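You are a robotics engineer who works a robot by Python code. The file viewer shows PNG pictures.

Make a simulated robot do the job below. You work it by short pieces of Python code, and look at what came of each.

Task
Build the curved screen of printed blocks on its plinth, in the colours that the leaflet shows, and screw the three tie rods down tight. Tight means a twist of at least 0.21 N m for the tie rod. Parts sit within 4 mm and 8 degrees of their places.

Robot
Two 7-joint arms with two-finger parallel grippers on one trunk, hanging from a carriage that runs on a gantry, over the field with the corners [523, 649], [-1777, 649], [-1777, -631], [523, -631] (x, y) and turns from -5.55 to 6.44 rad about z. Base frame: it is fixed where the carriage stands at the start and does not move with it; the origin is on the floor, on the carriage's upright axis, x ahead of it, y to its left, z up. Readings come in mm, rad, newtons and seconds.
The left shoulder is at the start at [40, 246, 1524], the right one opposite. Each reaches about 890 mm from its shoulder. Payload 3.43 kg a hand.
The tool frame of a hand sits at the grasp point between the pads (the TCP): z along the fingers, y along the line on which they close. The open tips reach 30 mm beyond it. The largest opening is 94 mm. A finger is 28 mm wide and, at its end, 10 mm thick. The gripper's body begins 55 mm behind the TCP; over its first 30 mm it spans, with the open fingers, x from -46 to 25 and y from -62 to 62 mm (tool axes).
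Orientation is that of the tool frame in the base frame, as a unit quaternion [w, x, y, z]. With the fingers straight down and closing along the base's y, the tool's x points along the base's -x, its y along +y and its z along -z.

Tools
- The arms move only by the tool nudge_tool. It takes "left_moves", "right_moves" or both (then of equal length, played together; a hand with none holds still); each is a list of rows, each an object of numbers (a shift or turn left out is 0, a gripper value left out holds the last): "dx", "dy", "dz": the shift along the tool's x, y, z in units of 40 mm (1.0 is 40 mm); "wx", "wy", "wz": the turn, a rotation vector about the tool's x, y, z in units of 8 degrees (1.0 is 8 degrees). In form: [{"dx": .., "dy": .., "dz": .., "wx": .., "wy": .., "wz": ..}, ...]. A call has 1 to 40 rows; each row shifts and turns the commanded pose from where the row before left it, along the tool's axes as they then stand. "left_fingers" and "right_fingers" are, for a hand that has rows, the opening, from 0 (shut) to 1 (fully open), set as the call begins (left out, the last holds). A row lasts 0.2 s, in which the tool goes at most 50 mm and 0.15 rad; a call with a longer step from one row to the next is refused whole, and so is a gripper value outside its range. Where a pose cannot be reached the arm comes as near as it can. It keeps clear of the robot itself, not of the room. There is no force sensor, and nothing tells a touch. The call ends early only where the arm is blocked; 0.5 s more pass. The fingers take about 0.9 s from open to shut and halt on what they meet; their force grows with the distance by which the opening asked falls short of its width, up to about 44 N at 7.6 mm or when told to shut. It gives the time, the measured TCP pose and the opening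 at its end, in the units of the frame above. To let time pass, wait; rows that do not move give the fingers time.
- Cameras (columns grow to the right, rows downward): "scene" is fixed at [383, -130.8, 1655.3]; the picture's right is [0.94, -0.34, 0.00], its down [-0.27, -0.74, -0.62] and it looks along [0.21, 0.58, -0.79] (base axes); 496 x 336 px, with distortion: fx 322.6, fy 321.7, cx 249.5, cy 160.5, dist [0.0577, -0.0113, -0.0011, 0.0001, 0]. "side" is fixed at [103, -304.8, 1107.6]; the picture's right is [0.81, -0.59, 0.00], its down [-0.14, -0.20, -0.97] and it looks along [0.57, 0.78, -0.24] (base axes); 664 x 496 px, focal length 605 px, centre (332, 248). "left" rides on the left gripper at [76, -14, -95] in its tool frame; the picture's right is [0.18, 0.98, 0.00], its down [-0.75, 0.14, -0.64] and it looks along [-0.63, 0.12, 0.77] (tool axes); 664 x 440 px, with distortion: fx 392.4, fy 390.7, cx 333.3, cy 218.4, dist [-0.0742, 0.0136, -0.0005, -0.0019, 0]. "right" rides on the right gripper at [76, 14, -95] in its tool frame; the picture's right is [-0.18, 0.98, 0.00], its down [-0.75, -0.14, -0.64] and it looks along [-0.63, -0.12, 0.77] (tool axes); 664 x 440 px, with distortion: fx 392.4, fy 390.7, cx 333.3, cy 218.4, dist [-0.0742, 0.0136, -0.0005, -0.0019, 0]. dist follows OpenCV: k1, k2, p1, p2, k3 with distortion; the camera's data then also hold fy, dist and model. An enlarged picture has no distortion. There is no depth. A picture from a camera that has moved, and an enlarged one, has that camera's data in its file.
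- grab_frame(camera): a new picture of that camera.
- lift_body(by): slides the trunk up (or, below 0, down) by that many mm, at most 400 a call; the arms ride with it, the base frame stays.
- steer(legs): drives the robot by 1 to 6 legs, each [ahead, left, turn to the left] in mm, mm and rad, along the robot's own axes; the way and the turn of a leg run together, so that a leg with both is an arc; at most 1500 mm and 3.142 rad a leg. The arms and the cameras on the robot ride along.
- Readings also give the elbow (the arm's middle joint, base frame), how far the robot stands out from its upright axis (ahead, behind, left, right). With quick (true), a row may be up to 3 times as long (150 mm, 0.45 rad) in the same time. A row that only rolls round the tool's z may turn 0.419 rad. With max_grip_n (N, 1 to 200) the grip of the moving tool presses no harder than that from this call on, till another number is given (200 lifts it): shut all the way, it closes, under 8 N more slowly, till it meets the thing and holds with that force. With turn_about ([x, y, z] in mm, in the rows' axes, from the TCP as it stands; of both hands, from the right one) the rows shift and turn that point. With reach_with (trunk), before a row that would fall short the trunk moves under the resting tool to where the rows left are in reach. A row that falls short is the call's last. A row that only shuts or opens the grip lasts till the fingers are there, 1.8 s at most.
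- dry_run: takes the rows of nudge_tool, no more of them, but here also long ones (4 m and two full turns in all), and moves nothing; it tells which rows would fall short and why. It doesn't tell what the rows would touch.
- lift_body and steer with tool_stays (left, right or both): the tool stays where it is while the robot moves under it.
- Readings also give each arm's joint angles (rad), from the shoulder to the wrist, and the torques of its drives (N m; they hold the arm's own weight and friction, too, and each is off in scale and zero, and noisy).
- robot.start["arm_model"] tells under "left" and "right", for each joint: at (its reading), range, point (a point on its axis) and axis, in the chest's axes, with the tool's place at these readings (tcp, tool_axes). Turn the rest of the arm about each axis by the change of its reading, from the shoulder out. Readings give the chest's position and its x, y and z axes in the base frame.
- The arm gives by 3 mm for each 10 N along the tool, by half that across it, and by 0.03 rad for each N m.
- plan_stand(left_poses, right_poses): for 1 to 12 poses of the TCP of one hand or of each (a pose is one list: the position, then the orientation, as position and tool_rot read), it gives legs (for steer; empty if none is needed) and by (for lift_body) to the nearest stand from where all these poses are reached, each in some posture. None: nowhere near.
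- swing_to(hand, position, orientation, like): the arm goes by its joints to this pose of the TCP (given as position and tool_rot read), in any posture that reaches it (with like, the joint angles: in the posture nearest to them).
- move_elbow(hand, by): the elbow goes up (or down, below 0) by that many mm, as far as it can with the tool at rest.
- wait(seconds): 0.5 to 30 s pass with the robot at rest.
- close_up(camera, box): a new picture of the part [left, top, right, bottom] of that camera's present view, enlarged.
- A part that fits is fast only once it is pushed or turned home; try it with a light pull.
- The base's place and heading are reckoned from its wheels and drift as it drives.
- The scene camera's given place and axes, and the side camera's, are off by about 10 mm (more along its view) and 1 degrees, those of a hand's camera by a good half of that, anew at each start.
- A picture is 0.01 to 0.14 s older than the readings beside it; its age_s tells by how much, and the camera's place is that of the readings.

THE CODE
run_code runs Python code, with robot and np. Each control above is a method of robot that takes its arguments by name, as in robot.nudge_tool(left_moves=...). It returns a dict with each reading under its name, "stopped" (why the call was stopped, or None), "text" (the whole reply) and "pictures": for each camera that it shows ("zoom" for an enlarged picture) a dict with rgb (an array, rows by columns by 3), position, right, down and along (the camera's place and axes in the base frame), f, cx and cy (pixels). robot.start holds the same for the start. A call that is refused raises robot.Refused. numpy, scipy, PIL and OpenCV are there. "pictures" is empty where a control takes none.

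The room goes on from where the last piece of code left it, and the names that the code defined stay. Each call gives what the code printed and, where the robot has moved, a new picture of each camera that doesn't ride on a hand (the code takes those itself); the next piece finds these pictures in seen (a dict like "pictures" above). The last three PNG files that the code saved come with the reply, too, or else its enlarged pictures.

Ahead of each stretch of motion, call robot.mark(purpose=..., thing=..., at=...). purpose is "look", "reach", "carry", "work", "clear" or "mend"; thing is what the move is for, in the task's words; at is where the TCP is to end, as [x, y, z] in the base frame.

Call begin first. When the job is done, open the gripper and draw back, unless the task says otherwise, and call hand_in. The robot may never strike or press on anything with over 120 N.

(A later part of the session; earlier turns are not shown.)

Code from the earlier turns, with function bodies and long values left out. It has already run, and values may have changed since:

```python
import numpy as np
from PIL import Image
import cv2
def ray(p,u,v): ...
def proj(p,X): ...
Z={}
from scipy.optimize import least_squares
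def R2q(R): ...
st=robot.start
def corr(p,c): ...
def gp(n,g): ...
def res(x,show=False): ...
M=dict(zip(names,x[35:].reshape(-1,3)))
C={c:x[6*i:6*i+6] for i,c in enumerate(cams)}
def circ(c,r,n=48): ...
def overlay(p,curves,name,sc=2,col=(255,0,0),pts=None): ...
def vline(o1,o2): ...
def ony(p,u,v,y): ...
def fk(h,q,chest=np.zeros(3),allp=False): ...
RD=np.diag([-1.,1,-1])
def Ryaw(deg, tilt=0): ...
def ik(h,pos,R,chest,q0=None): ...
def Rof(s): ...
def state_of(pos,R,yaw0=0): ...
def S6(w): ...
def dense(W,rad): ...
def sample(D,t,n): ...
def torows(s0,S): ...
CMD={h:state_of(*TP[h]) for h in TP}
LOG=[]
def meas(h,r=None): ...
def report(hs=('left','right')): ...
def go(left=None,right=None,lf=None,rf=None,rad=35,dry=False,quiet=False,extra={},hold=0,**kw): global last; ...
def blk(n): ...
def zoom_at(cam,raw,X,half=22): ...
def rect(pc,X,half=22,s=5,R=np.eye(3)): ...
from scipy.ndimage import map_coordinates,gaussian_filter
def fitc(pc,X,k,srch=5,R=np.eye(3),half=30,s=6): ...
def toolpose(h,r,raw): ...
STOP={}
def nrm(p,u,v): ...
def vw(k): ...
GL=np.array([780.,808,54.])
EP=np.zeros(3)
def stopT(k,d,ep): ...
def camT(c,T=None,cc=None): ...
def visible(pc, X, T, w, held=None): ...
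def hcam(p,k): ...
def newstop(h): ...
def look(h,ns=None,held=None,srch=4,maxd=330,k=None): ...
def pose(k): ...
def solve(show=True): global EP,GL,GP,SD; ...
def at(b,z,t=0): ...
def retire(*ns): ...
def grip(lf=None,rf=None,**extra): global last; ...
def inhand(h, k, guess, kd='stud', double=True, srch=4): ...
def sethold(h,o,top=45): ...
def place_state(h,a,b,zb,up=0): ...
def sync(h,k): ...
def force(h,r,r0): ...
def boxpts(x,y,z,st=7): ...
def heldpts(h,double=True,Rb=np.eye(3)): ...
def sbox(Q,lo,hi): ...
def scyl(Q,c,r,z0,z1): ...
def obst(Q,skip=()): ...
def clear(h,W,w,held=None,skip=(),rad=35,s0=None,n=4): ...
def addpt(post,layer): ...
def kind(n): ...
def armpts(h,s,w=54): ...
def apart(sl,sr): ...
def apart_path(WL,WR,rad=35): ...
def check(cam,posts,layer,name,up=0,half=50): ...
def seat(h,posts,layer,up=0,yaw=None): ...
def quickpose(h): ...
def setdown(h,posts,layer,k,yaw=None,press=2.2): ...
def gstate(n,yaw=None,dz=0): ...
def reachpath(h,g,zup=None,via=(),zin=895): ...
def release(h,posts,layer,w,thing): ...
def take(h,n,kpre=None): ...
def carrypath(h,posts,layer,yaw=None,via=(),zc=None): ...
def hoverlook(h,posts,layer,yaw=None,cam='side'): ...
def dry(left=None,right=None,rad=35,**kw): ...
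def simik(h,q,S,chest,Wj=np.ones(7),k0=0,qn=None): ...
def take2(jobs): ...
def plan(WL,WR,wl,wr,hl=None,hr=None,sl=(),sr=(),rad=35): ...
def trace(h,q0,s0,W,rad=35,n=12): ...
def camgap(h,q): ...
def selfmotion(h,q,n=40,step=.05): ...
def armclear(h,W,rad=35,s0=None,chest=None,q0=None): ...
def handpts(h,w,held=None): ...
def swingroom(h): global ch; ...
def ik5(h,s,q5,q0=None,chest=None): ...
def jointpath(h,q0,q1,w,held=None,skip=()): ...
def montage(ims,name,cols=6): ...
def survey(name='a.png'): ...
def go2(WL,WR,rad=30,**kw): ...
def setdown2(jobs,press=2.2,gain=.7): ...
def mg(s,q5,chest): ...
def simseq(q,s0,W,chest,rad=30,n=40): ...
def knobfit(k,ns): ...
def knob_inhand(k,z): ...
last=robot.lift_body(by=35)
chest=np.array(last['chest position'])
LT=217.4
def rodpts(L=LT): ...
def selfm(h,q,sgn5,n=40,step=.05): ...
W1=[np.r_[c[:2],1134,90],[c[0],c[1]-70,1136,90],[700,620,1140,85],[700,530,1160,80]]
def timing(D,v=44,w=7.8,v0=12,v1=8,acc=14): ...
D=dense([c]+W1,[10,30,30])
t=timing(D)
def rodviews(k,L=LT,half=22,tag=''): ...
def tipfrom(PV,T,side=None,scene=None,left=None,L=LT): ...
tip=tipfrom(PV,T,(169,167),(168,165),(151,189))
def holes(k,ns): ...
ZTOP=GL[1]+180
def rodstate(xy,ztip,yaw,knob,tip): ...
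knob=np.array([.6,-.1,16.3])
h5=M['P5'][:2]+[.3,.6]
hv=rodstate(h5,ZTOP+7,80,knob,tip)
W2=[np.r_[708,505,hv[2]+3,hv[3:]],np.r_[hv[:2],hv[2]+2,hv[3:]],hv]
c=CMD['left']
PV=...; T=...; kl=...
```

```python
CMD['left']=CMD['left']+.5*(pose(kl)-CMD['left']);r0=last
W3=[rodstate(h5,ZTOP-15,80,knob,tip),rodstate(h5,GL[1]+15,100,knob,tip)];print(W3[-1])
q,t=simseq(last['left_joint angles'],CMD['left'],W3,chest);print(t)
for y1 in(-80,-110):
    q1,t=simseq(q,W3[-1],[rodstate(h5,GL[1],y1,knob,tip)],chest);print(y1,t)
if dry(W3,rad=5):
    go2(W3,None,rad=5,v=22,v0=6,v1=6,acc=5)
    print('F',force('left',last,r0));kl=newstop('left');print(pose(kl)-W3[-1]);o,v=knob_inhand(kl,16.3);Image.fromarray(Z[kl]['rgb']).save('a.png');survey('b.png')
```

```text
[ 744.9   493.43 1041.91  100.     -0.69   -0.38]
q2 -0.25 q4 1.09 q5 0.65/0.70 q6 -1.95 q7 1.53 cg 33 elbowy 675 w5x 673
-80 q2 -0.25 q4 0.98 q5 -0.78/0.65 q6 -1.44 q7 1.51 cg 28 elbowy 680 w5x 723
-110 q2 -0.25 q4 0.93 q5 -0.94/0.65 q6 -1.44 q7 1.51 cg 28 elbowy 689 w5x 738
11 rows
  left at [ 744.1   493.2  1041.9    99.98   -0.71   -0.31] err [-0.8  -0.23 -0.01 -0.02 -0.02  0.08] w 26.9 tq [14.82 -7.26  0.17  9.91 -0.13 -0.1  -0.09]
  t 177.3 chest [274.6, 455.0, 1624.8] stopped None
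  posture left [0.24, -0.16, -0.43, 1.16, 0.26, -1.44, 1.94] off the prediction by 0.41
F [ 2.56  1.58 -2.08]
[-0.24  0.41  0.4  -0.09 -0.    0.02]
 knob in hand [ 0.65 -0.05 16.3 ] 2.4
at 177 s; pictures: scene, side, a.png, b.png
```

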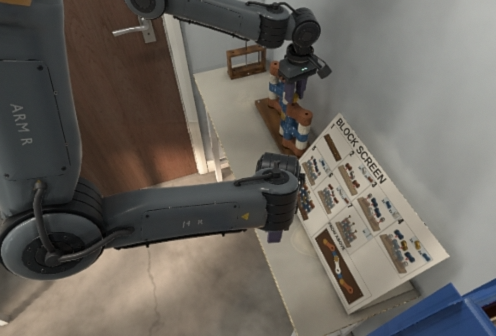

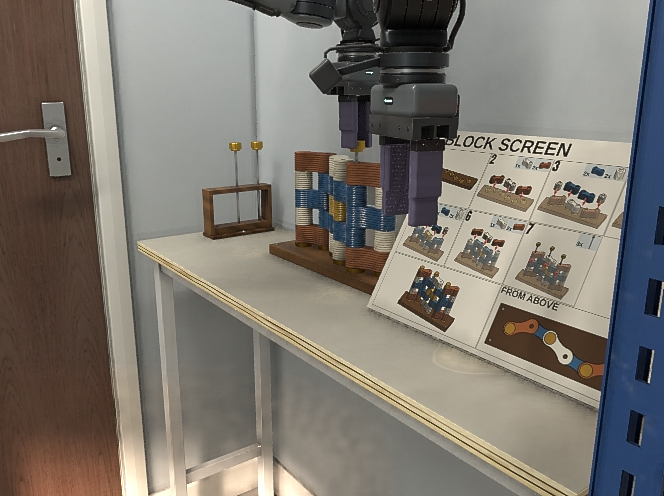

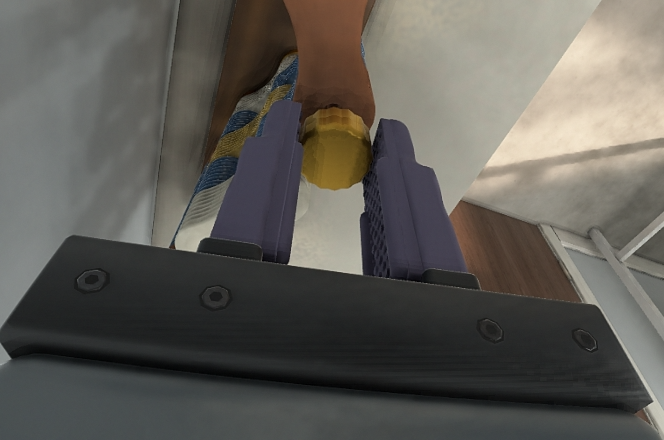

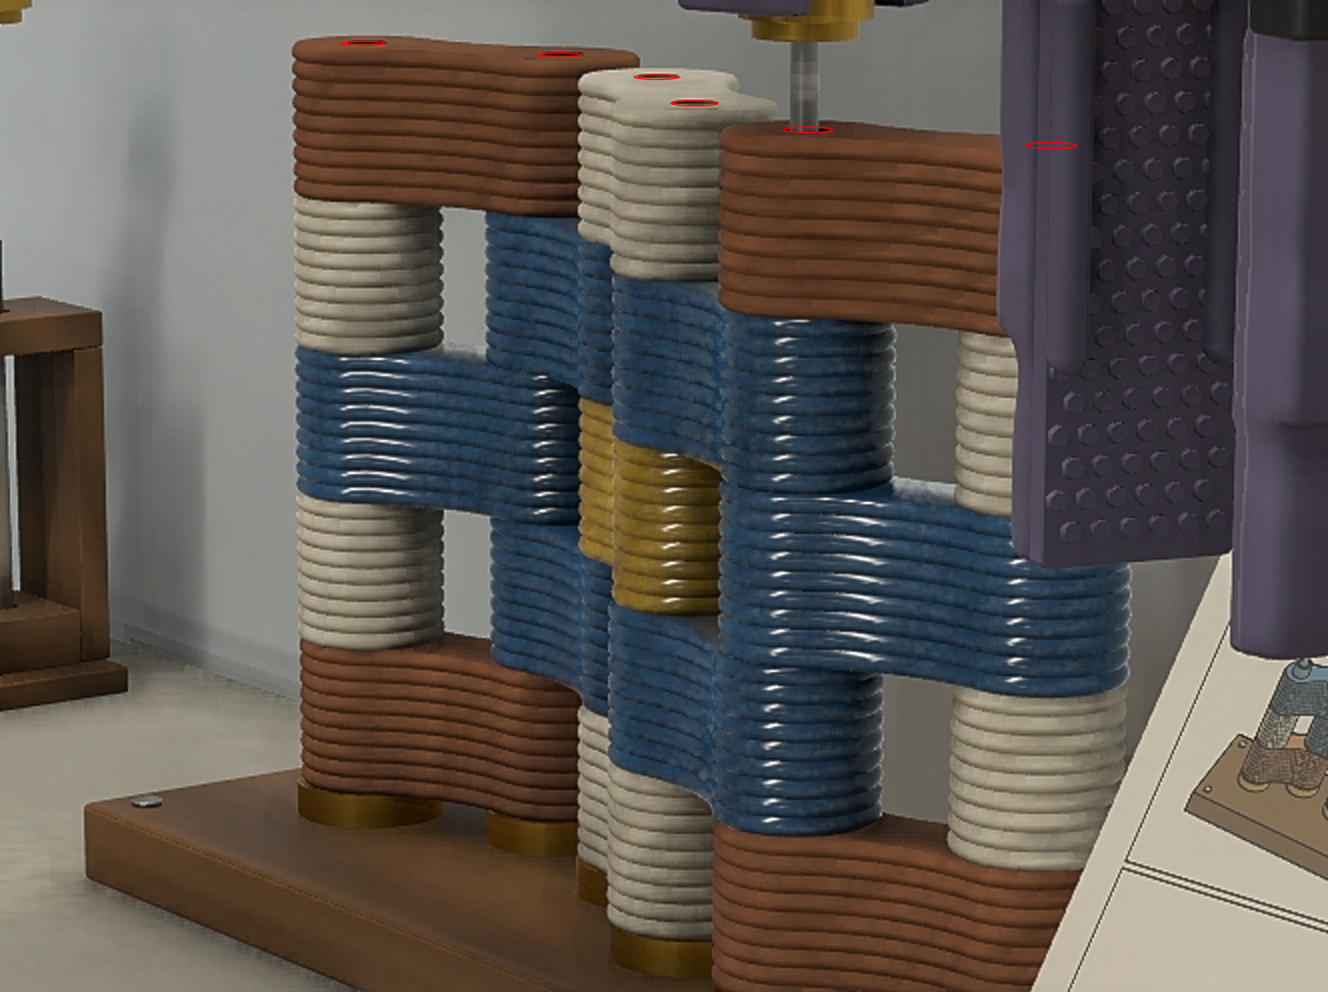

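```python
def gapview(i,name,half=22):
    X=np.r_[M['P%d'%i][:2],ZTOP+12];p=zoom_at('side',st['pictures']['side'],X,half);pc=corr(p,C['side'])
    im=p['rgb'].copy();rt=np.r_[pc['right'][:2],0]
    for g_ in range(0,26,2):
        a=proj(pc,[X-[0,0,12-g_]-rt*19,X-[0,0,12-g_]-rt*(24 if g_%10==0 else 21)]);cv2.line(im,tuple(np.round(a[0]).astype(int)),tuple(np.round(a[1]).astype(int)),(255,0,0),1)
    u=proj(pc,X)[0].astype(int);im=im[max(0,u[1]-110):u[1]+90,max(0,u[0]-130):u[0]+130];im=cv2.resize(im,None,fx=3,fy=3,interpolation=cv2.INTER_CUBIC)
    if name:Image.fromarray(im).save(name)
    return im
r0=last;c=CMD['left'].copy();z0=quickpose('left')[0][2]
robot.mark(purpose='work',thing='first tie rod, screwed down',at=list(c[:3]-[0,0,19]))
for dz in(11,15,18.5):
    go([c-[0,0,dz,0,0,0]],v=5,v0=4,v1=3,quiet=True);s=quickpose('left')[0];F_=force('left',last,r0);print(dz,'sunk',round(z0-s[2],1),'gap',round(s[2]-16.3-17-ZTOP,1),'F',F_.round(1))
    if dz-(z0-s[2])>1.6 or F_[2]>7:break
gapview(5,'a.png');
```

```text
11 sunk 10.0 gap 9.5 F [ 0.4 -0.3  0.4]
15 sunk 14.3 gap 5.2 F [-2.6  0.6  4.4]
18.5 sunk 14.3 gap 5.2 F [-5.5  2.5 12.3]
at 179 s; pictures: scene, side, a.png
```

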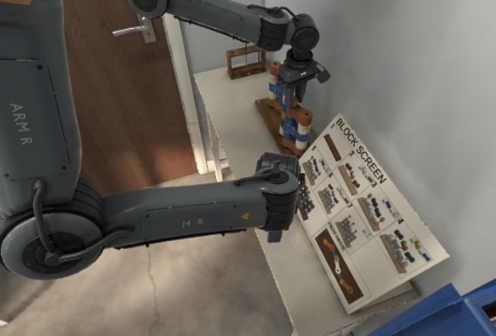

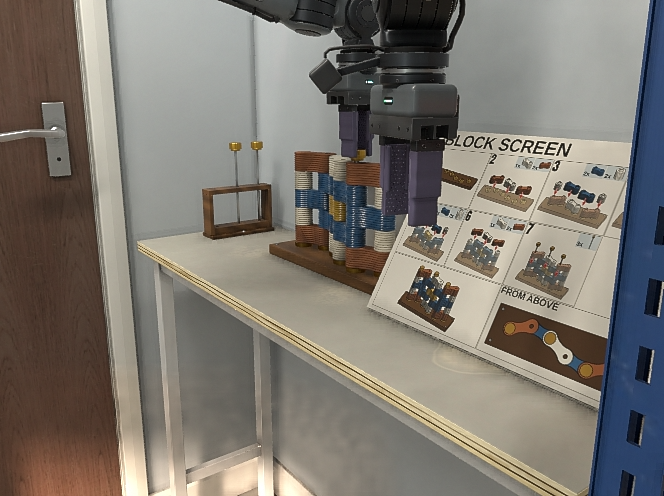

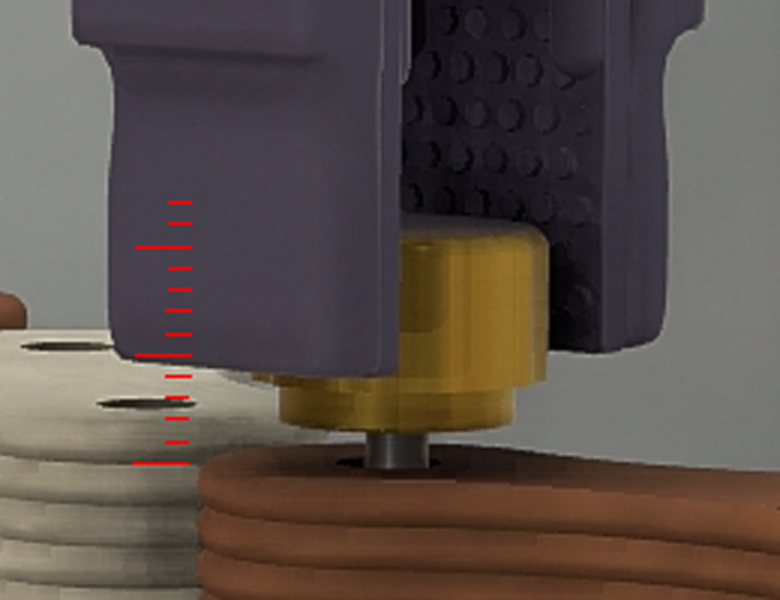

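```python
print([x['left_joint torques'][6] for cm,x in LOG[-12:]])
zt=(CMD['left'][:3]+Rof(CMD['left'])@tip)[2]+.8
def turn_to(yaws,zs):
    go([rodstate(h5,z,y,knob,tip) for y,z in zip(yaws,zs)],rad=0.01,quiet=True,v0=30,v1=25,w=8.2)
    s=quickpose('left')[0];print('yaw',s[3].round(2),'lag',(s[3]-CMD['left'][3]).round(2),'gap',round(s[2]-16.3-17-ZTOP,1),'tq7',last['left_joint torques'][6],'w',last['left_width'],'q',last['left_joint angles'],last['stopped'])
g0=gapview(5,None)
turn_to([50,0],[zt,zt-.3])
g1=gapview(5,None);montage([g0,g1],'a.png')
```

```text
[-0.01, -0.04, -0.08, -0.1, -0.06, -0.13, -0.1, -0.06, -0.09, -0.02, -0.1, -0.1]
yaw -0.11 lag -0.11 gap 4.9 tq7 -0.1 w 26.9 q [0.386, -0.047, -0.49, 1.004, -0.644, -1.335, 1.098] None
at 183 s; pictures: scene, side, a.png
```

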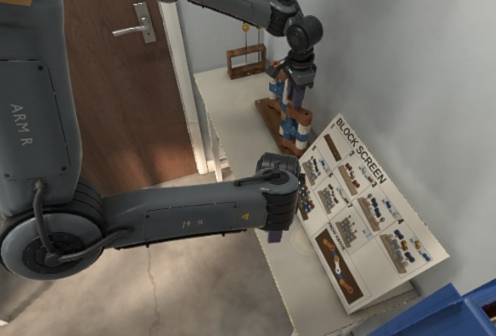

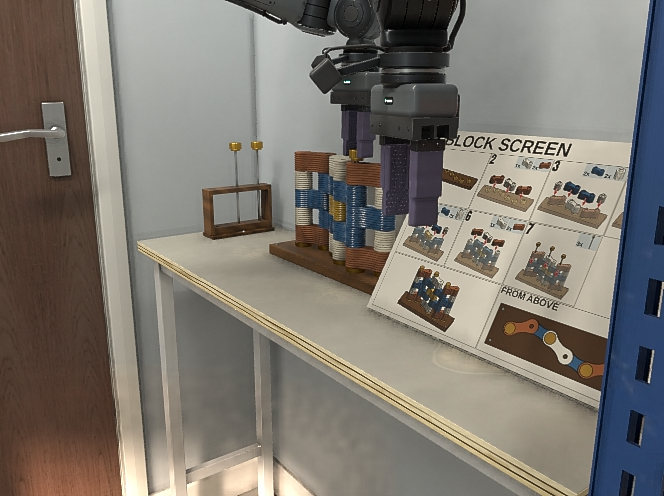

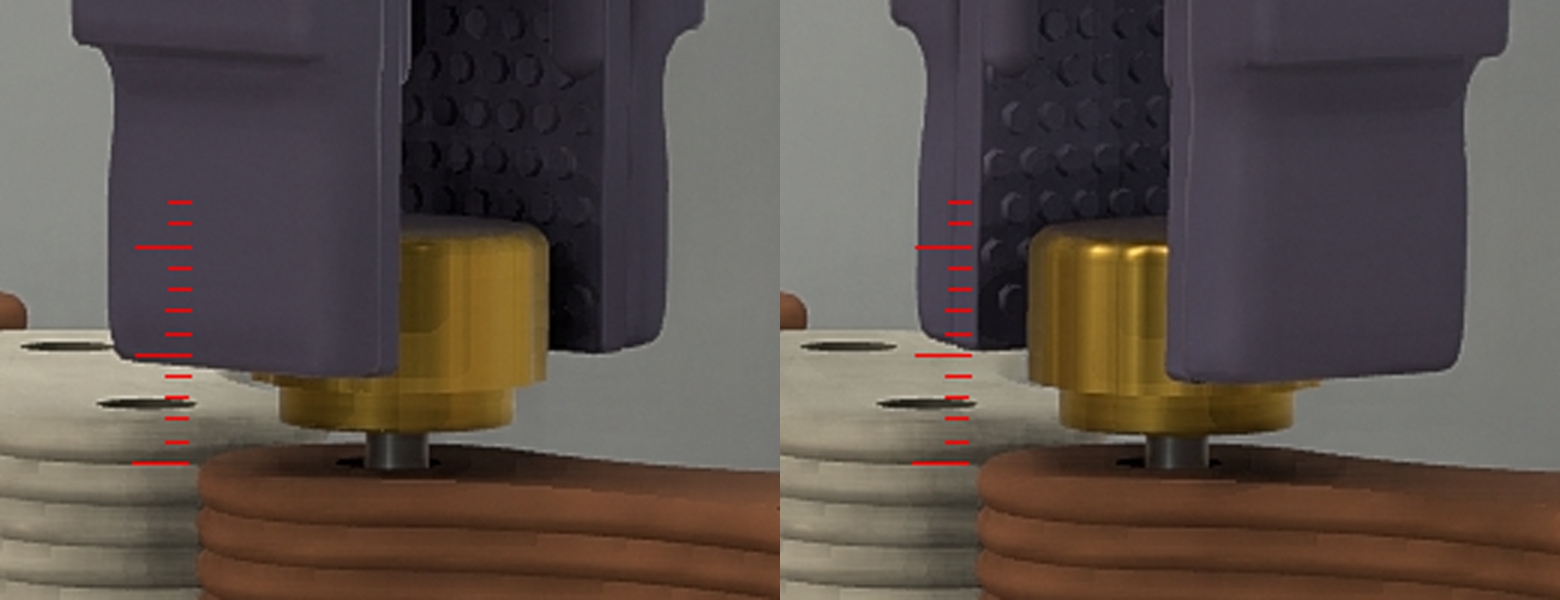

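```python
def gap(i):
    X=np.r_[M['P%d'%i][:2],ZTOP];p=zoom_at('side',st['pictures']['side'],X+[0,0,12],22);pc=corr(p,C['side']);f=p['rgb'].astype(float)
    d=X[:2]-pc['position'][:2];d/=np.linalg.norm(d);n=np.array([d[1],-d[0]]);zs=np.arange(-2,14,.05);out=[]
    for a in np.arange(-6,6.1,1.):
        b=X[:2]+n*a-d*np.sqrt(11**2-a*a);uv=proj(pc,np.c_[np.tile(b,(len(zs),1)),ZTOP+zs])
        R_,G_,B_=[map_coordinates(f[...,k],[uv[:,1],uv[:,0]],order=1) for k in range(3)];s=(G_-B_)/(R_+10)
        s=gaussian_filter(s,3);j=np.argmax(s>.42) if (s>.42).any() else None
        if j is not None:lo=max(0,j-20);out.append(zs[lo+np.argmax(np.gradient(s)[lo:j+20])])
    return round(float(np.median(out)),2) if out else None
print(gap(5))
turn_to([-50,-100],[zt-.4,zt-.6]);print(gap(5));gapview(5,'a.png');
```

```text
3.75
yaw -99.65 lag 0.35 gap 4.7 tq7 -0.12 w 26.9 q [0.649, 0.052, -0.939, 0.859, -1.072, -0.96, 0.052] None
3.45
at 186 s; pictures: scene, side, a.png
```

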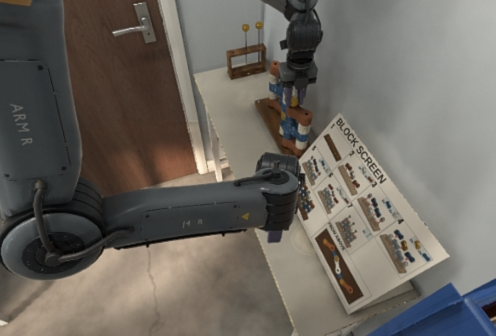

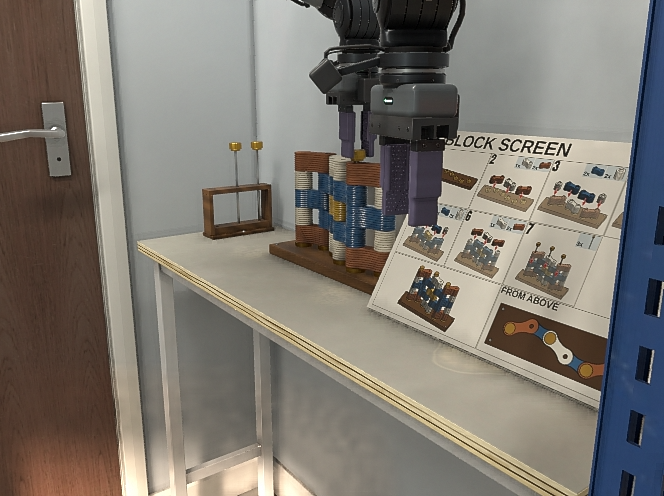

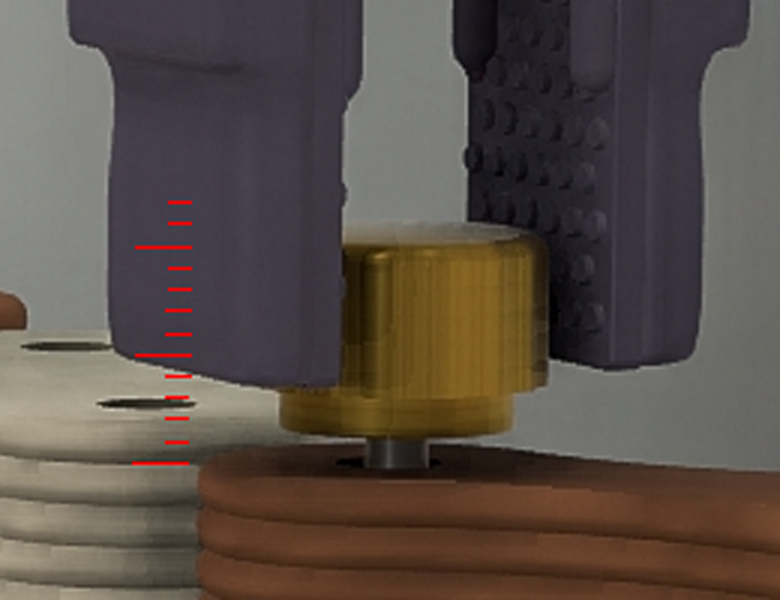

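```python
print([l for l in last['text'].split('\n') if 'allow' in l])
kl=newstop('left');o,v=knob_inhand(kl,pose(kl)[2]-ZTOP-17-3.45);T=stopT(kl,np.zeros(6),EP);KC=T[0]+T[1]@o;print(KC,M['P5'])
s=np.r_[KC[:2],ZTOP+34.5,-100,0,0]
for y in(130,160,190,-130,-150):
    q,t=simseq(last['left_joint angles'],s,[np.r_[s[:3],y,0,0]],chest,n=80);print(y,t,q.round(2))
clear('left',[np.r_[s[:3],190,0,0]],40,s0=s,skip=[5,6])
```

```text
["left joints allow a turn about the tool's z of: [4.189, -3.491]"]
 knob in hand [ 0.85  0.1  17.52] 2.5
[ 746.03  491.89 1009.96] [744.73 492.04 818.51]
130 q2 -0.22 q4 0.86 q5 -1.07/0.47 q6 -1.40 q7 2.27 cg 41 elbowy 694 w5x 757 [ 0.26 -0.22 -0.41  1.06  0.47 -1.36  2.27]
160 q2 -0.29 q4 0.86 q5 -1.07/0.70 q6 -1.40 q7 2.54 cg 41 elbowy 694 w5x 757 [ 0.27 -0.29 -0.35  1.01  0.7  -1.31  2.54]
190 q2 -0.38 q4 0.86 q5 -1.07/0.88 q6 -1.40 q7 2.82 cg 41 elbowy 694 w5x 757 [ 0.3  -0.38 -0.24  0.94  0.88 -1.22  2.82]
-130 q2 0.05 q4 0.84 q5 -1.11/-1.08 q6 -0.95 q7 0.34 cg 51 elbowy 695 w5x 763 [ 0.72  0.07 -1.1   0.84 -1.11 -0.82 -0.34]
-150 q2 0.05 q4 0.83 q5 -1.11/-1.08 q6 -0.95 q7 0.62 cg 51 elbowy 696 w5x 765 [ 0.77  0.07 -1.2   0.83 -1.11 -0.73 -0.62]
 clear left post4 5@0.81, wall 12@0.86, post3 56@0.36, leaflet 83@0.68
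at 186 s; pictures: 592_zoom.png
```

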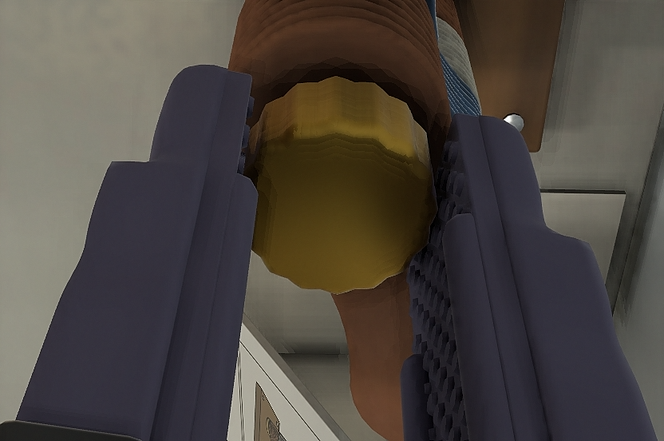

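```python
def rollrows(deg,vmax=20,acc=8):
    n=int(np.ceil(abs(deg)/vmax))
    while True:
        w=np.minimum(vmax,acc*np.minimum(np.arange(1,n+1),np.arange(n,0,-1)))
        if w.sum()>=abs(deg):break
        n+=1
    return [{'wz':-float(x)/8} for x in w*deg/w.sum()]   # yaw up = anticlockwise from above = negative about the tool's z
def roll(yaw,fingers=None,pre=(),**kw):
    global last
    rows=([{'dx':0}] if fingers is not None else [])+list(pre)+rollrows(yaw-CMD['left'][3],**{k:kw.pop(k) for k in('vmax','acc') if k in kw});t0=last['clock']
    if fingers is not None:kw['left_fingers']=fingers/94
    last=robot.nudge_tool(left_moves=rows,**kw);CMD['left'][3]=yaw;LOG.append((dict((h,CMD[h].copy()) for h in CMD),{k:v for k,v in last.items() if k!='pictures'}))
    s=quickpose('left')[0]
    with np.printoptions(precision=2):print(' rows',len(rows),'dt',round(last['clock']-t0,1),'at',s,'w',last['left_width'],'tq7',last['left_joint torques'][6],'q',np.array(last['left_joint angles']),last['stopped'])
    if last['stopped']:raise RuntimeError(last['stopped'])
    return s
KC=np.array([745.4,492.2]);s=np.r_[KC,ZTOP+34.5,-100,0,0]
pre=torows(CMD['left'],[s]);print(CMD['left'],s);CMD['left']=s.copy()
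s=roll(110,41,pre);print(gap(5));kl=newstop('left');o,v=knob_inhand(kl,pose(kl)[2]-ZTOP-17-3.45);gapview(5,'a.png');Image.fromarray(Z[kl]['rgb']).save('b.png')
```

```text
[ 744.88  491.86 1023.61 -100.     -0.69   -0.38] [ 745.4  492.2 1024.  -100.     0.     0. ]
 rows 15 dt 3.8 at [ 746.19  491.82 1025.32  110.23    0.13   -0.02] w 40.6 tq7 -0.14 q [ 0.26 -0.16 -0.43  1.08  0.2  -1.39  2.18] None
3.5
 knob in hand [-0.1   0.5  15.37] 3.4
at 190 s; pictures: scene, side, a.png, b.png
```

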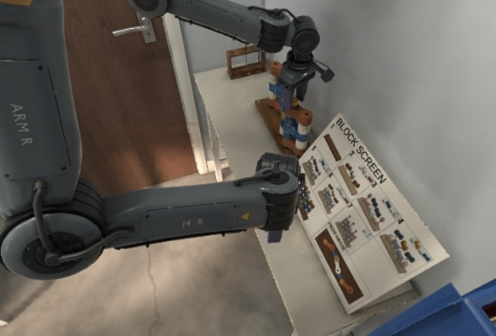

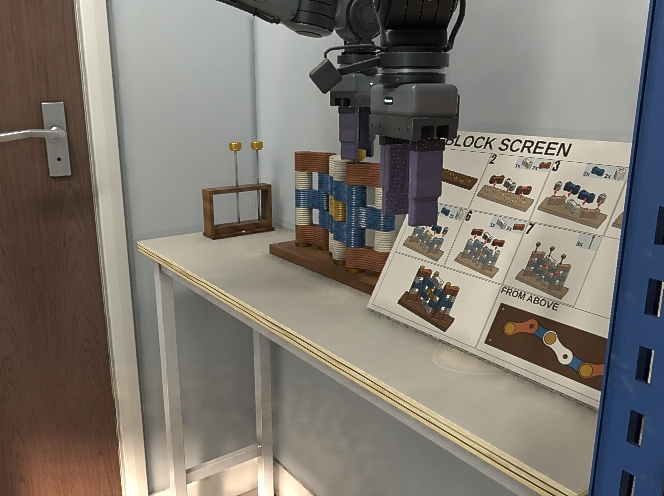

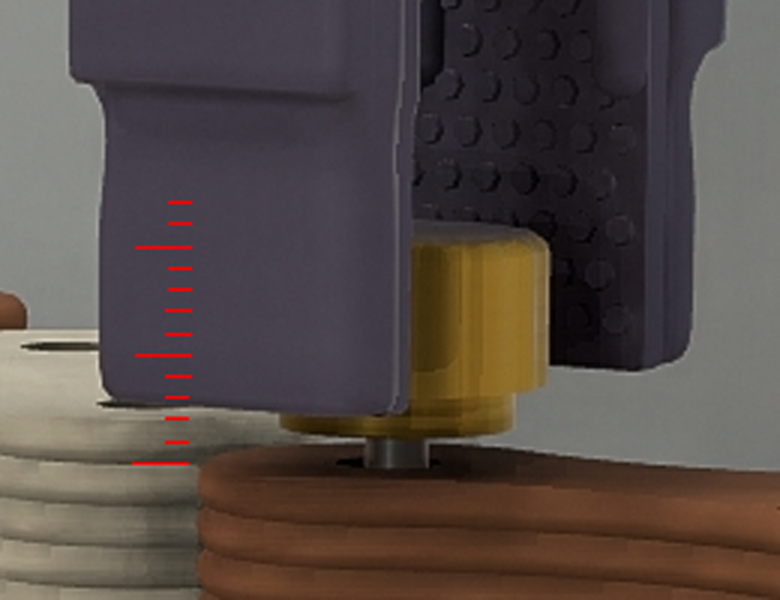

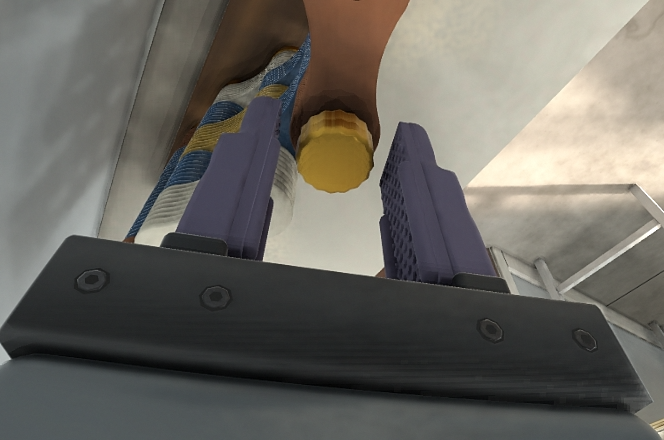

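```python
roll(-150,0);print(gap(5))
roll(110,41);print(gap(5))
roll(-150,0);print(gap(5));gapview(5,'a.png');
```

```text
rows 16 dt 4.0 at [ 745.47  492.91 1024.09 -150.04    0.36   -0.04] w 26.7 tq7 -0.03 q [ 0.8   0.07 -1.26  0.82 -1.11 -0.67 -0.59] None
2.45
 rows 16 dt 4.0 at [ 745.93  491.93 1025.53  110.27    0.05   -0.35] w 40.5 tq7 -0.06 q [ 0.26 -0.17 -0.43  1.08  0.21 -1.39  2.18] None
2.55
 rows 16 dt 4.3 at [ 745.81  492.44 1024.38 -149.9     0.18   -0.16] w 26.5 tq7 -0.06 q [ 0.8   0.07 -1.27  0.82 -1.1  -0.67 -0.59] None
1.7
at 203 s; pictures: scene, side, a.png
```

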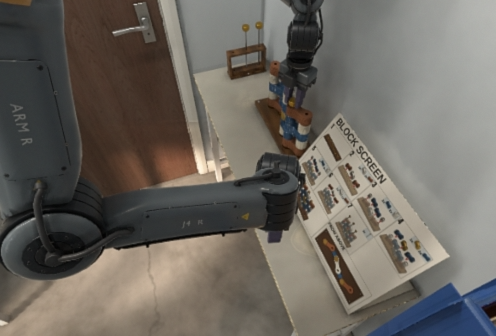

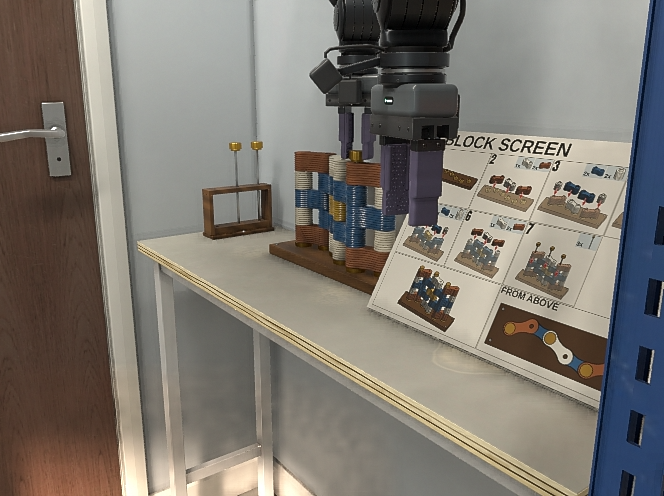

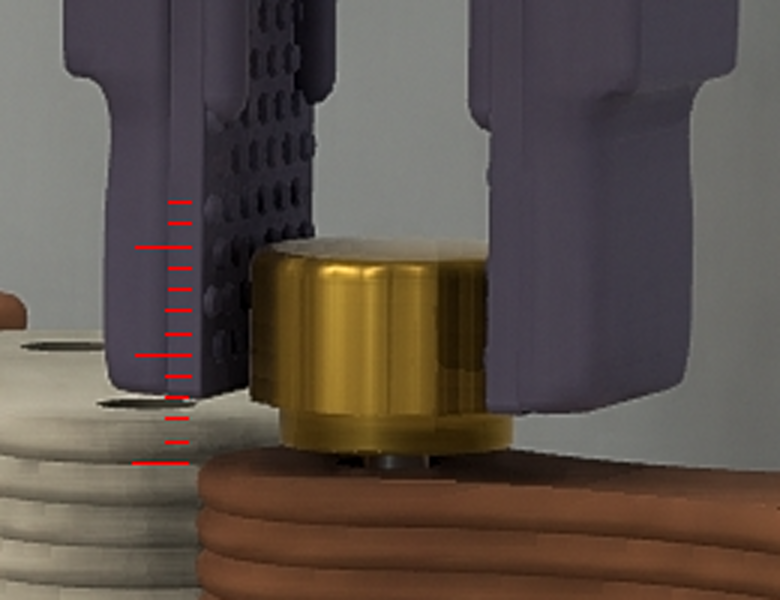

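```python
roll(110,41);roll(-150,0);print(gap(5))
roll(110,41);print(gap(5));g0=gapview(5,None)
tq0=[x['left_joint torques'][6] for cm,x in LOG];print('zero',np.mean(tq0).round(3),np.std(tq0).round(3))
grip(lf=0,max_grip_n=14)
roll(-60);print(gap(5));montage([g0,gapview(5,None)],'a.png')
```

```text
rows 16 dt 4.1 at [ 746.73  492.76 1025.74  110.11    0.31   -0.19] w 40.3 tq7 -0.08 q [ 0.26 -0.17 -0.43  1.08  0.22 -1.39  2.16] None
 rows 16 dt 4.0 at [ 745.71  492.84 1025.08 -149.97    0.07    0.14] w 26.1 tq7 -0.14 q [ 0.81  0.07 -1.28  0.82 -1.11 -0.66 -0.58] None
1.05
 rows 16 dt 4.1 at [ 746.61  493.05 1025.63  110.28   -0.03   -0.14] w 41.4 tq7 -0.15 q [ 0.26 -0.16 -0.43  1.08  0.18 -1.39  2.2 ] None
1.05
zero -0.068 0.042
  left at [ 745.9   492.4  1025.6   110.2     0.03   -0.16] err [ 0.5   0.2   1.6   0.2   0.03 -0.16] w 27.1 tq [15.25 -6.8   0.33  9.26 -0.08  0.51 -0.01]
  t 216.5 chest [274.5, 455.1, 1624.9] stopped None
 rows 11 dt 2.5 at [ 745.69  492.4  1025.59  -59.82   -0.23    0.19] w 27.1 tq7 -0.09 q [ 0.59  0.04 -0.81  0.86 -1.02 -1.05  0.61] None
0.5
at 219 s; pictures: scene, side, a.png
```

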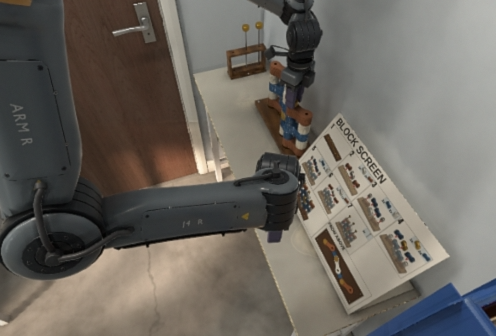

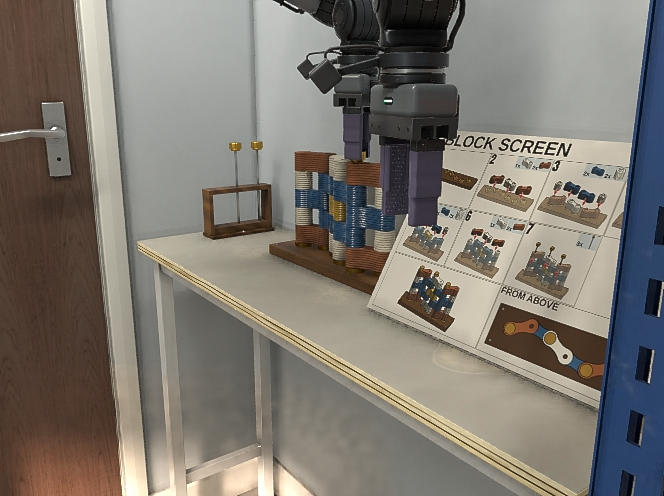

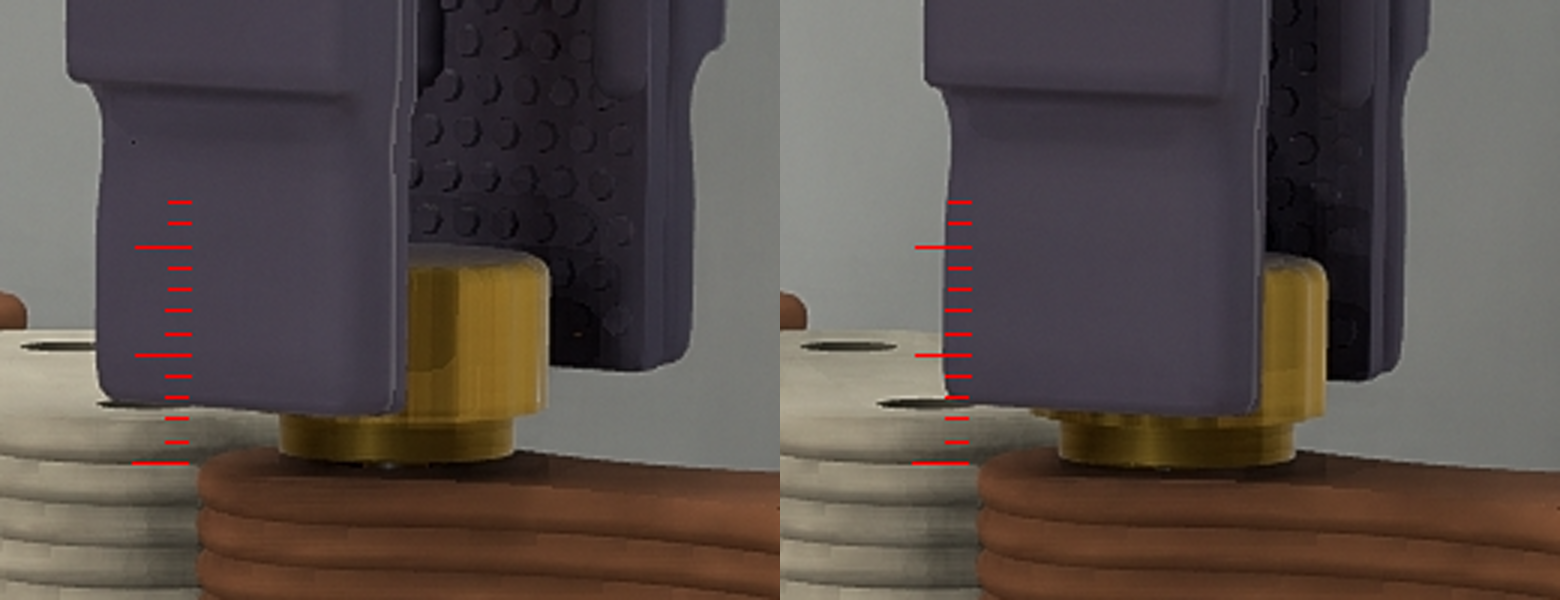

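```python
def flute():
    k=newstop('left');T=stopT(k,np.zeros(6),EP);z=T[0][2]-ZTOP-17.2;X=T[0]+T[1]@[0,0,z];pc=hcam(zoom_at('left',Z[k],X,30),k);Rb=T[1]@RD
    Xf,q,v=fitc(pc,X,'knob',4,Rb);im=rect(pc,Xf,18,12,Rb);del STOP[k]
    f=im.astype(float);s=(f[...,0]-f[...,2])/(f.sum(-1)+20);a=np.radians(np.arange(-55,55,.5));rr=np.arange(11.5,15.5,.04);E=[]
    for t in a:
        pr=gaussian_filter(map_coordinates(s,[(18-rr*np.cos(t))*12,(18-rr*np.sin(t))*12],order=1),3);E.append(rr[np.argmin(np.gradient(pr))])
    E=np.array(E);E=E-np.polyval(np.polyfit(a,E,2),a)
    return im,a,E
im0,a,E0=flute()
for n in(12,14,16,18):print(n,np.abs((E0*np.exp(1j*n*a)).mean()).round(3))
roll(-150);print(gap(5));im1,a,E1=flute();montage([im0,im1],'a.png');gapview(5,'b.png')
ph=lambda E,n=16:np.degrees(np.angle((E*np.exp(1j*n*a)).mean()))/n
print(ph(E0),ph(E1))
```

```text
12 0.034
14 0.055
16 0.061
18 0.054
 rows 7 dt 2.4 at [ 745.55  492.7  1025.01 -150.01    0.13    0.12] w 27.1 tq7 -0.06 q [ 0.81  0.07 -1.29  0.82 -1.11 -0.65 -0.57] None
0.45
10.580417413640447 9.668754758294323
at 221 s; pictures: scene, side, a.png, b.png
```

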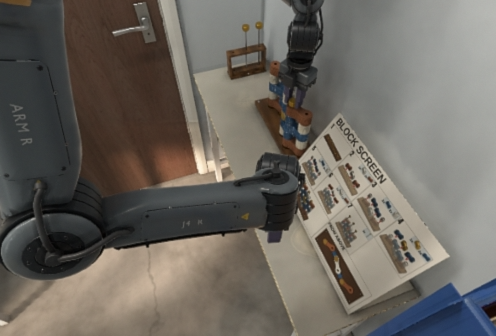

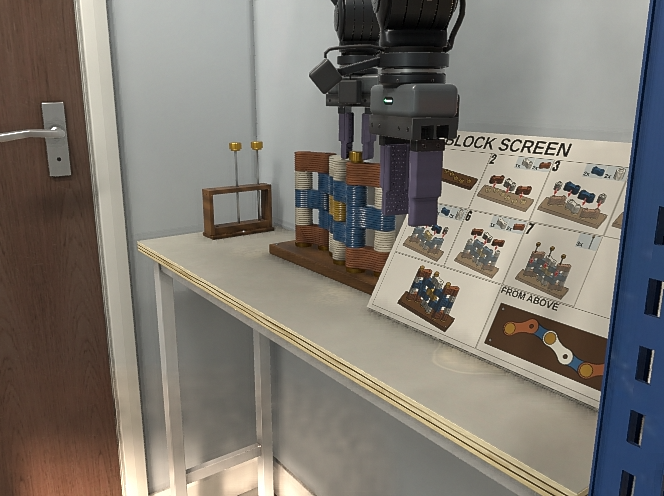

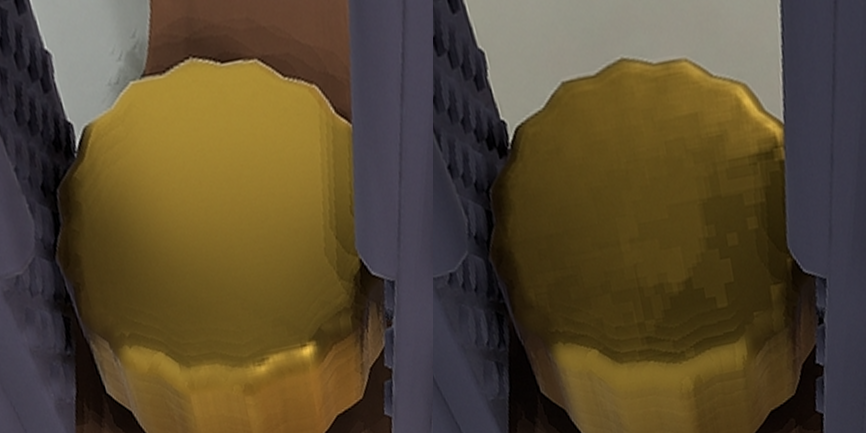

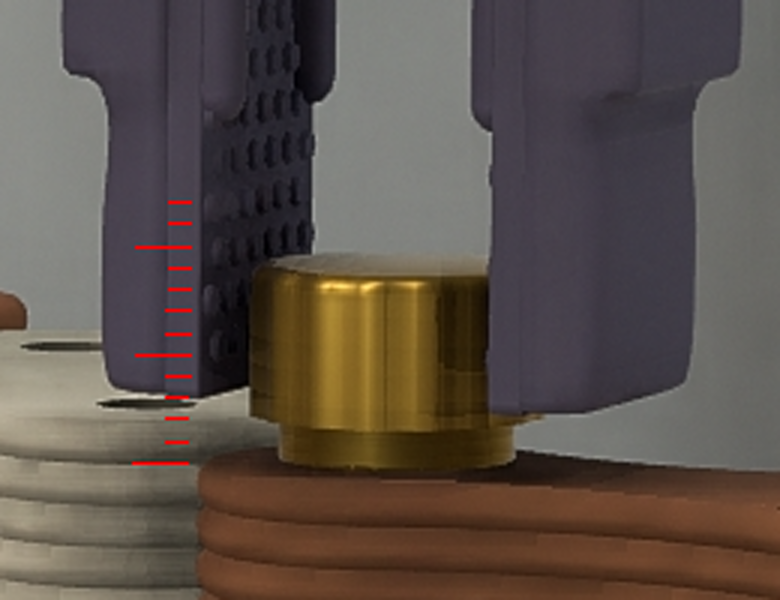

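```python
TQ0=-.068
roll(110,41);grip(lf=0);im0,a,E0=flute()
for y in(20,-25,-70,-110,-150):
    roll(y);im1,a,E1=flute();print('   twist',round(TQ0-last['left_joint torques'][6],2),'flute',round(ph(E1)-ph(E0),1),'gap',gap(5))
    if abs(TQ0-last['left_joint torques'][6])>.14:break
montage([im0,im1],'a.png');gapview(5,'b.png');
```

```text
rows 16 dt 4.3 at [ 746.26  492.31 1025.18  109.97   -0.07   -0.35] w 41.0 tq7 -0.12 q [ 0.26 -0.16 -0.42  1.08  0.18 -1.39  2.19] None
  left at [ 745.4   491.7  1025.    109.79    0.02   -0.57] err [ 0.   -0.5   1.   -0.21  0.02 -0.57] w 27.2 tq [15.43 -5.98  0.72  9.51  0.1   0.51 -0.04]
  t 227.3 chest [274.4, 454.9, 1624.6] stopped None
 rows 7 dt 1.8 at [ 745.77  492.15 1025.06   20.12   -0.46   -0.02] w 26.8 tq7 -0.1 q [ 0.37 -0.05 -0.48  1.02 -0.6  -1.33  1.4 ] None
   twist 0.03 flute 1.1 gap 0.2
 rows 4 dt 1.9 at [ 745.46  492.53 1024.59  -25.1    -0.21    0.15] w 26.8 tq7 -0.08 q [ 0.5   0.01 -0.64  0.92 -0.9  -1.19  1.  ] None
   twist 0.01 flute 1.3 gap 0.05
 rows 4 dt 1.1 at [ 744.97  492.76 1025.06  -70.06   -0.03    0.08] w 26.8 tq7 -0.11 q [ 0.62  0.04 -0.87  0.85 -1.04 -0.99  0.49] None
   twist 0.04 flute 0.9 gap -0.1
 rows 4 dt 1.1 at [ 745.27  492.97 1024.8  -109.85    0.05    0.3 ] w 27.0 tq7 -0.26 q [ 0.72  0.06 -1.09  0.81 -1.1  -0.82 -0.02] None
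   twist 0.19 flute 4.7 gap -0.1
at 233 s; pictures: scene, side, a.png, b.png
```

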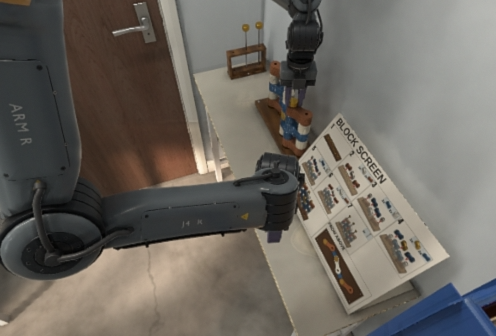

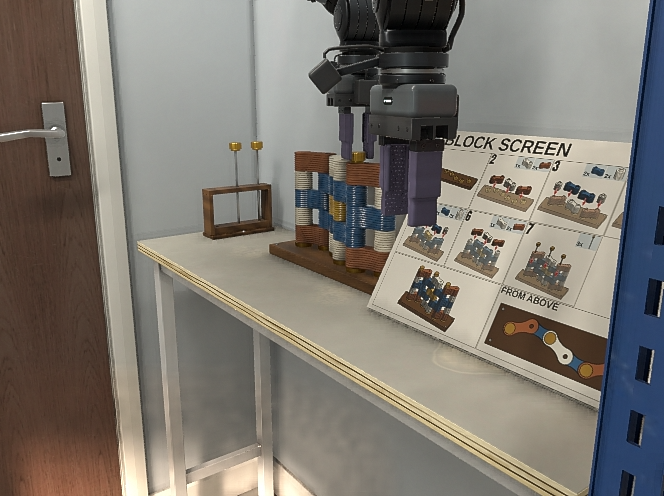

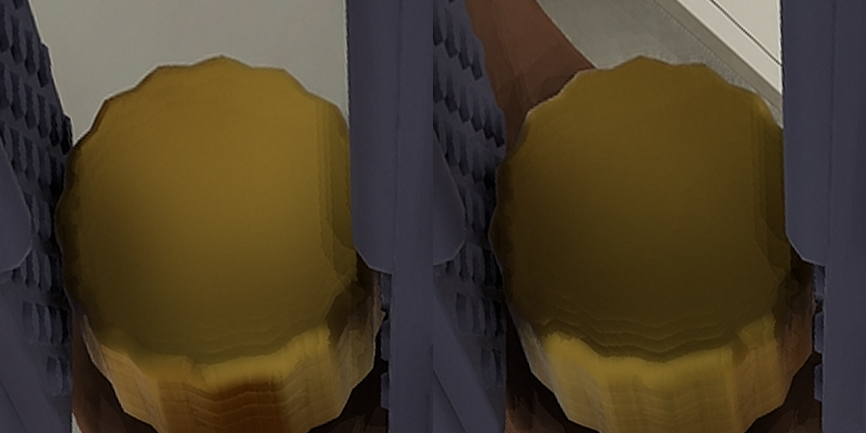

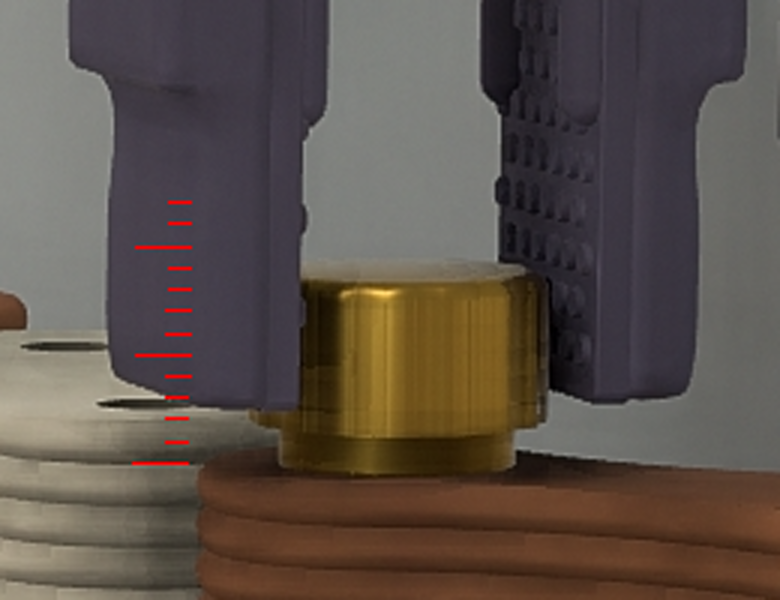

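```python
def twist(n=3):
    global last
    v=[TQ0-last['left_joint torques'][6]]
    for i in range(n-1):last=robot.wait(seconds=.5);v.append(TQ0-last['left_joint torques'][6])
    print('   twist',np.round(v,2).tolist(),'mean %.2f'%np.mean(v));return np.mean(v)
twist(2)
grip(lf=0,max_grip_n=26);im0,a,E0=flute()
roll(-120);t=twist();im1,a,E1=flute();print('flute',round(ph(E1)-ph(E0),1));montage([im0,im1],'a.png')
```

```text
twist [0.19, 0.11] mean 0.15
  left at [ 745.3   492.   1024.4  -109.95    0.      0.  ] err [-0.1  -0.2   0.4   0.05  0.    0.  ] w 26.8 tq [22.55 -4.82  6.32  6.27  0.33 -0.05 -0.09]
  t 234.3 chest [274.3, 455.1, 1625.0] stopped None
 rows 2 dt 0.7 at [ 745.61  492.07 1024.4  -119.2     0.19    0.14] w 26.4 tq7 -0.31 q [ 0.74  0.07 -1.14  0.82 -1.1  -0.78 -0.14] None
   twist [0.24, 0.24, 0.17] mean 0.22
flute 1.9
at 236 s; pictures: scene, side, a.png
```

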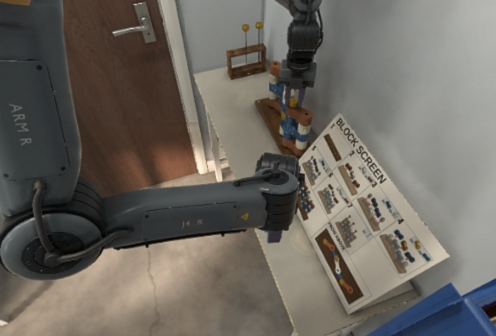

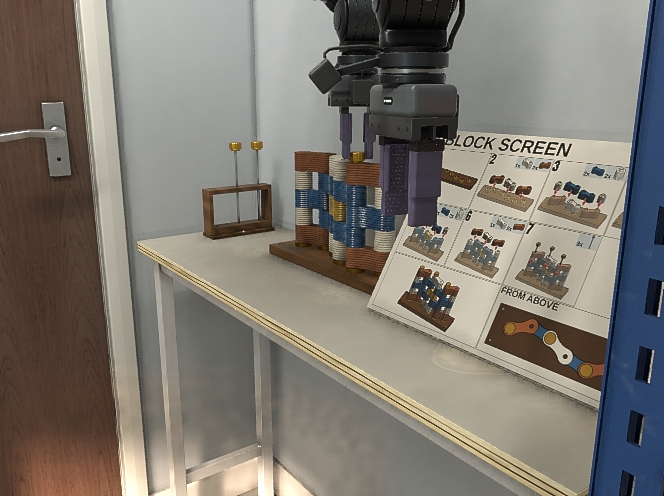

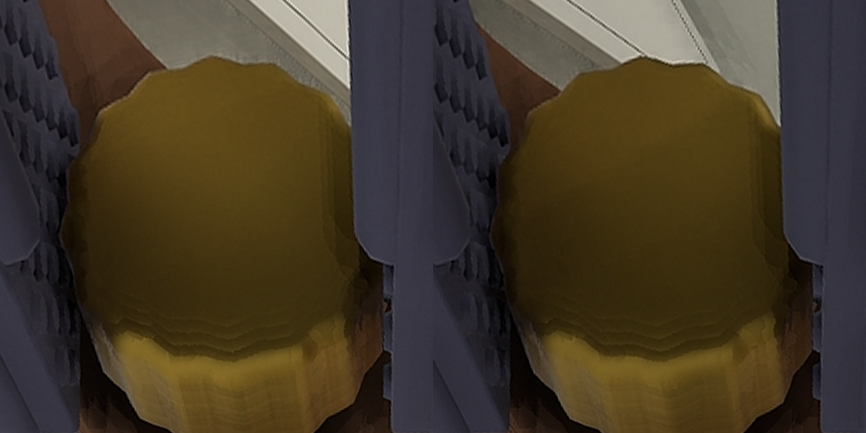

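```python
im0=im1;E0=E1
roll(-138,max_grip_n=36);t=twist();im1,a,E1=flute();print('flute',round(ph(E1)-ph(E0),1));montage([im0,im1],'a.png')
```

```text
rows 3 dt 1.2 at [ 745.44  492.42 1025.65 -137.24    0.38    0.2 ] w 26.3 tq7 -0.43 q [ 0.79  0.07 -1.23  0.81 -1.11 -0.69 -0.39] None
   twist [0.36, 0.36, 0.16] mean 0.30
flute 0.9
at 238 s; pictures: scene, side, a.png
```

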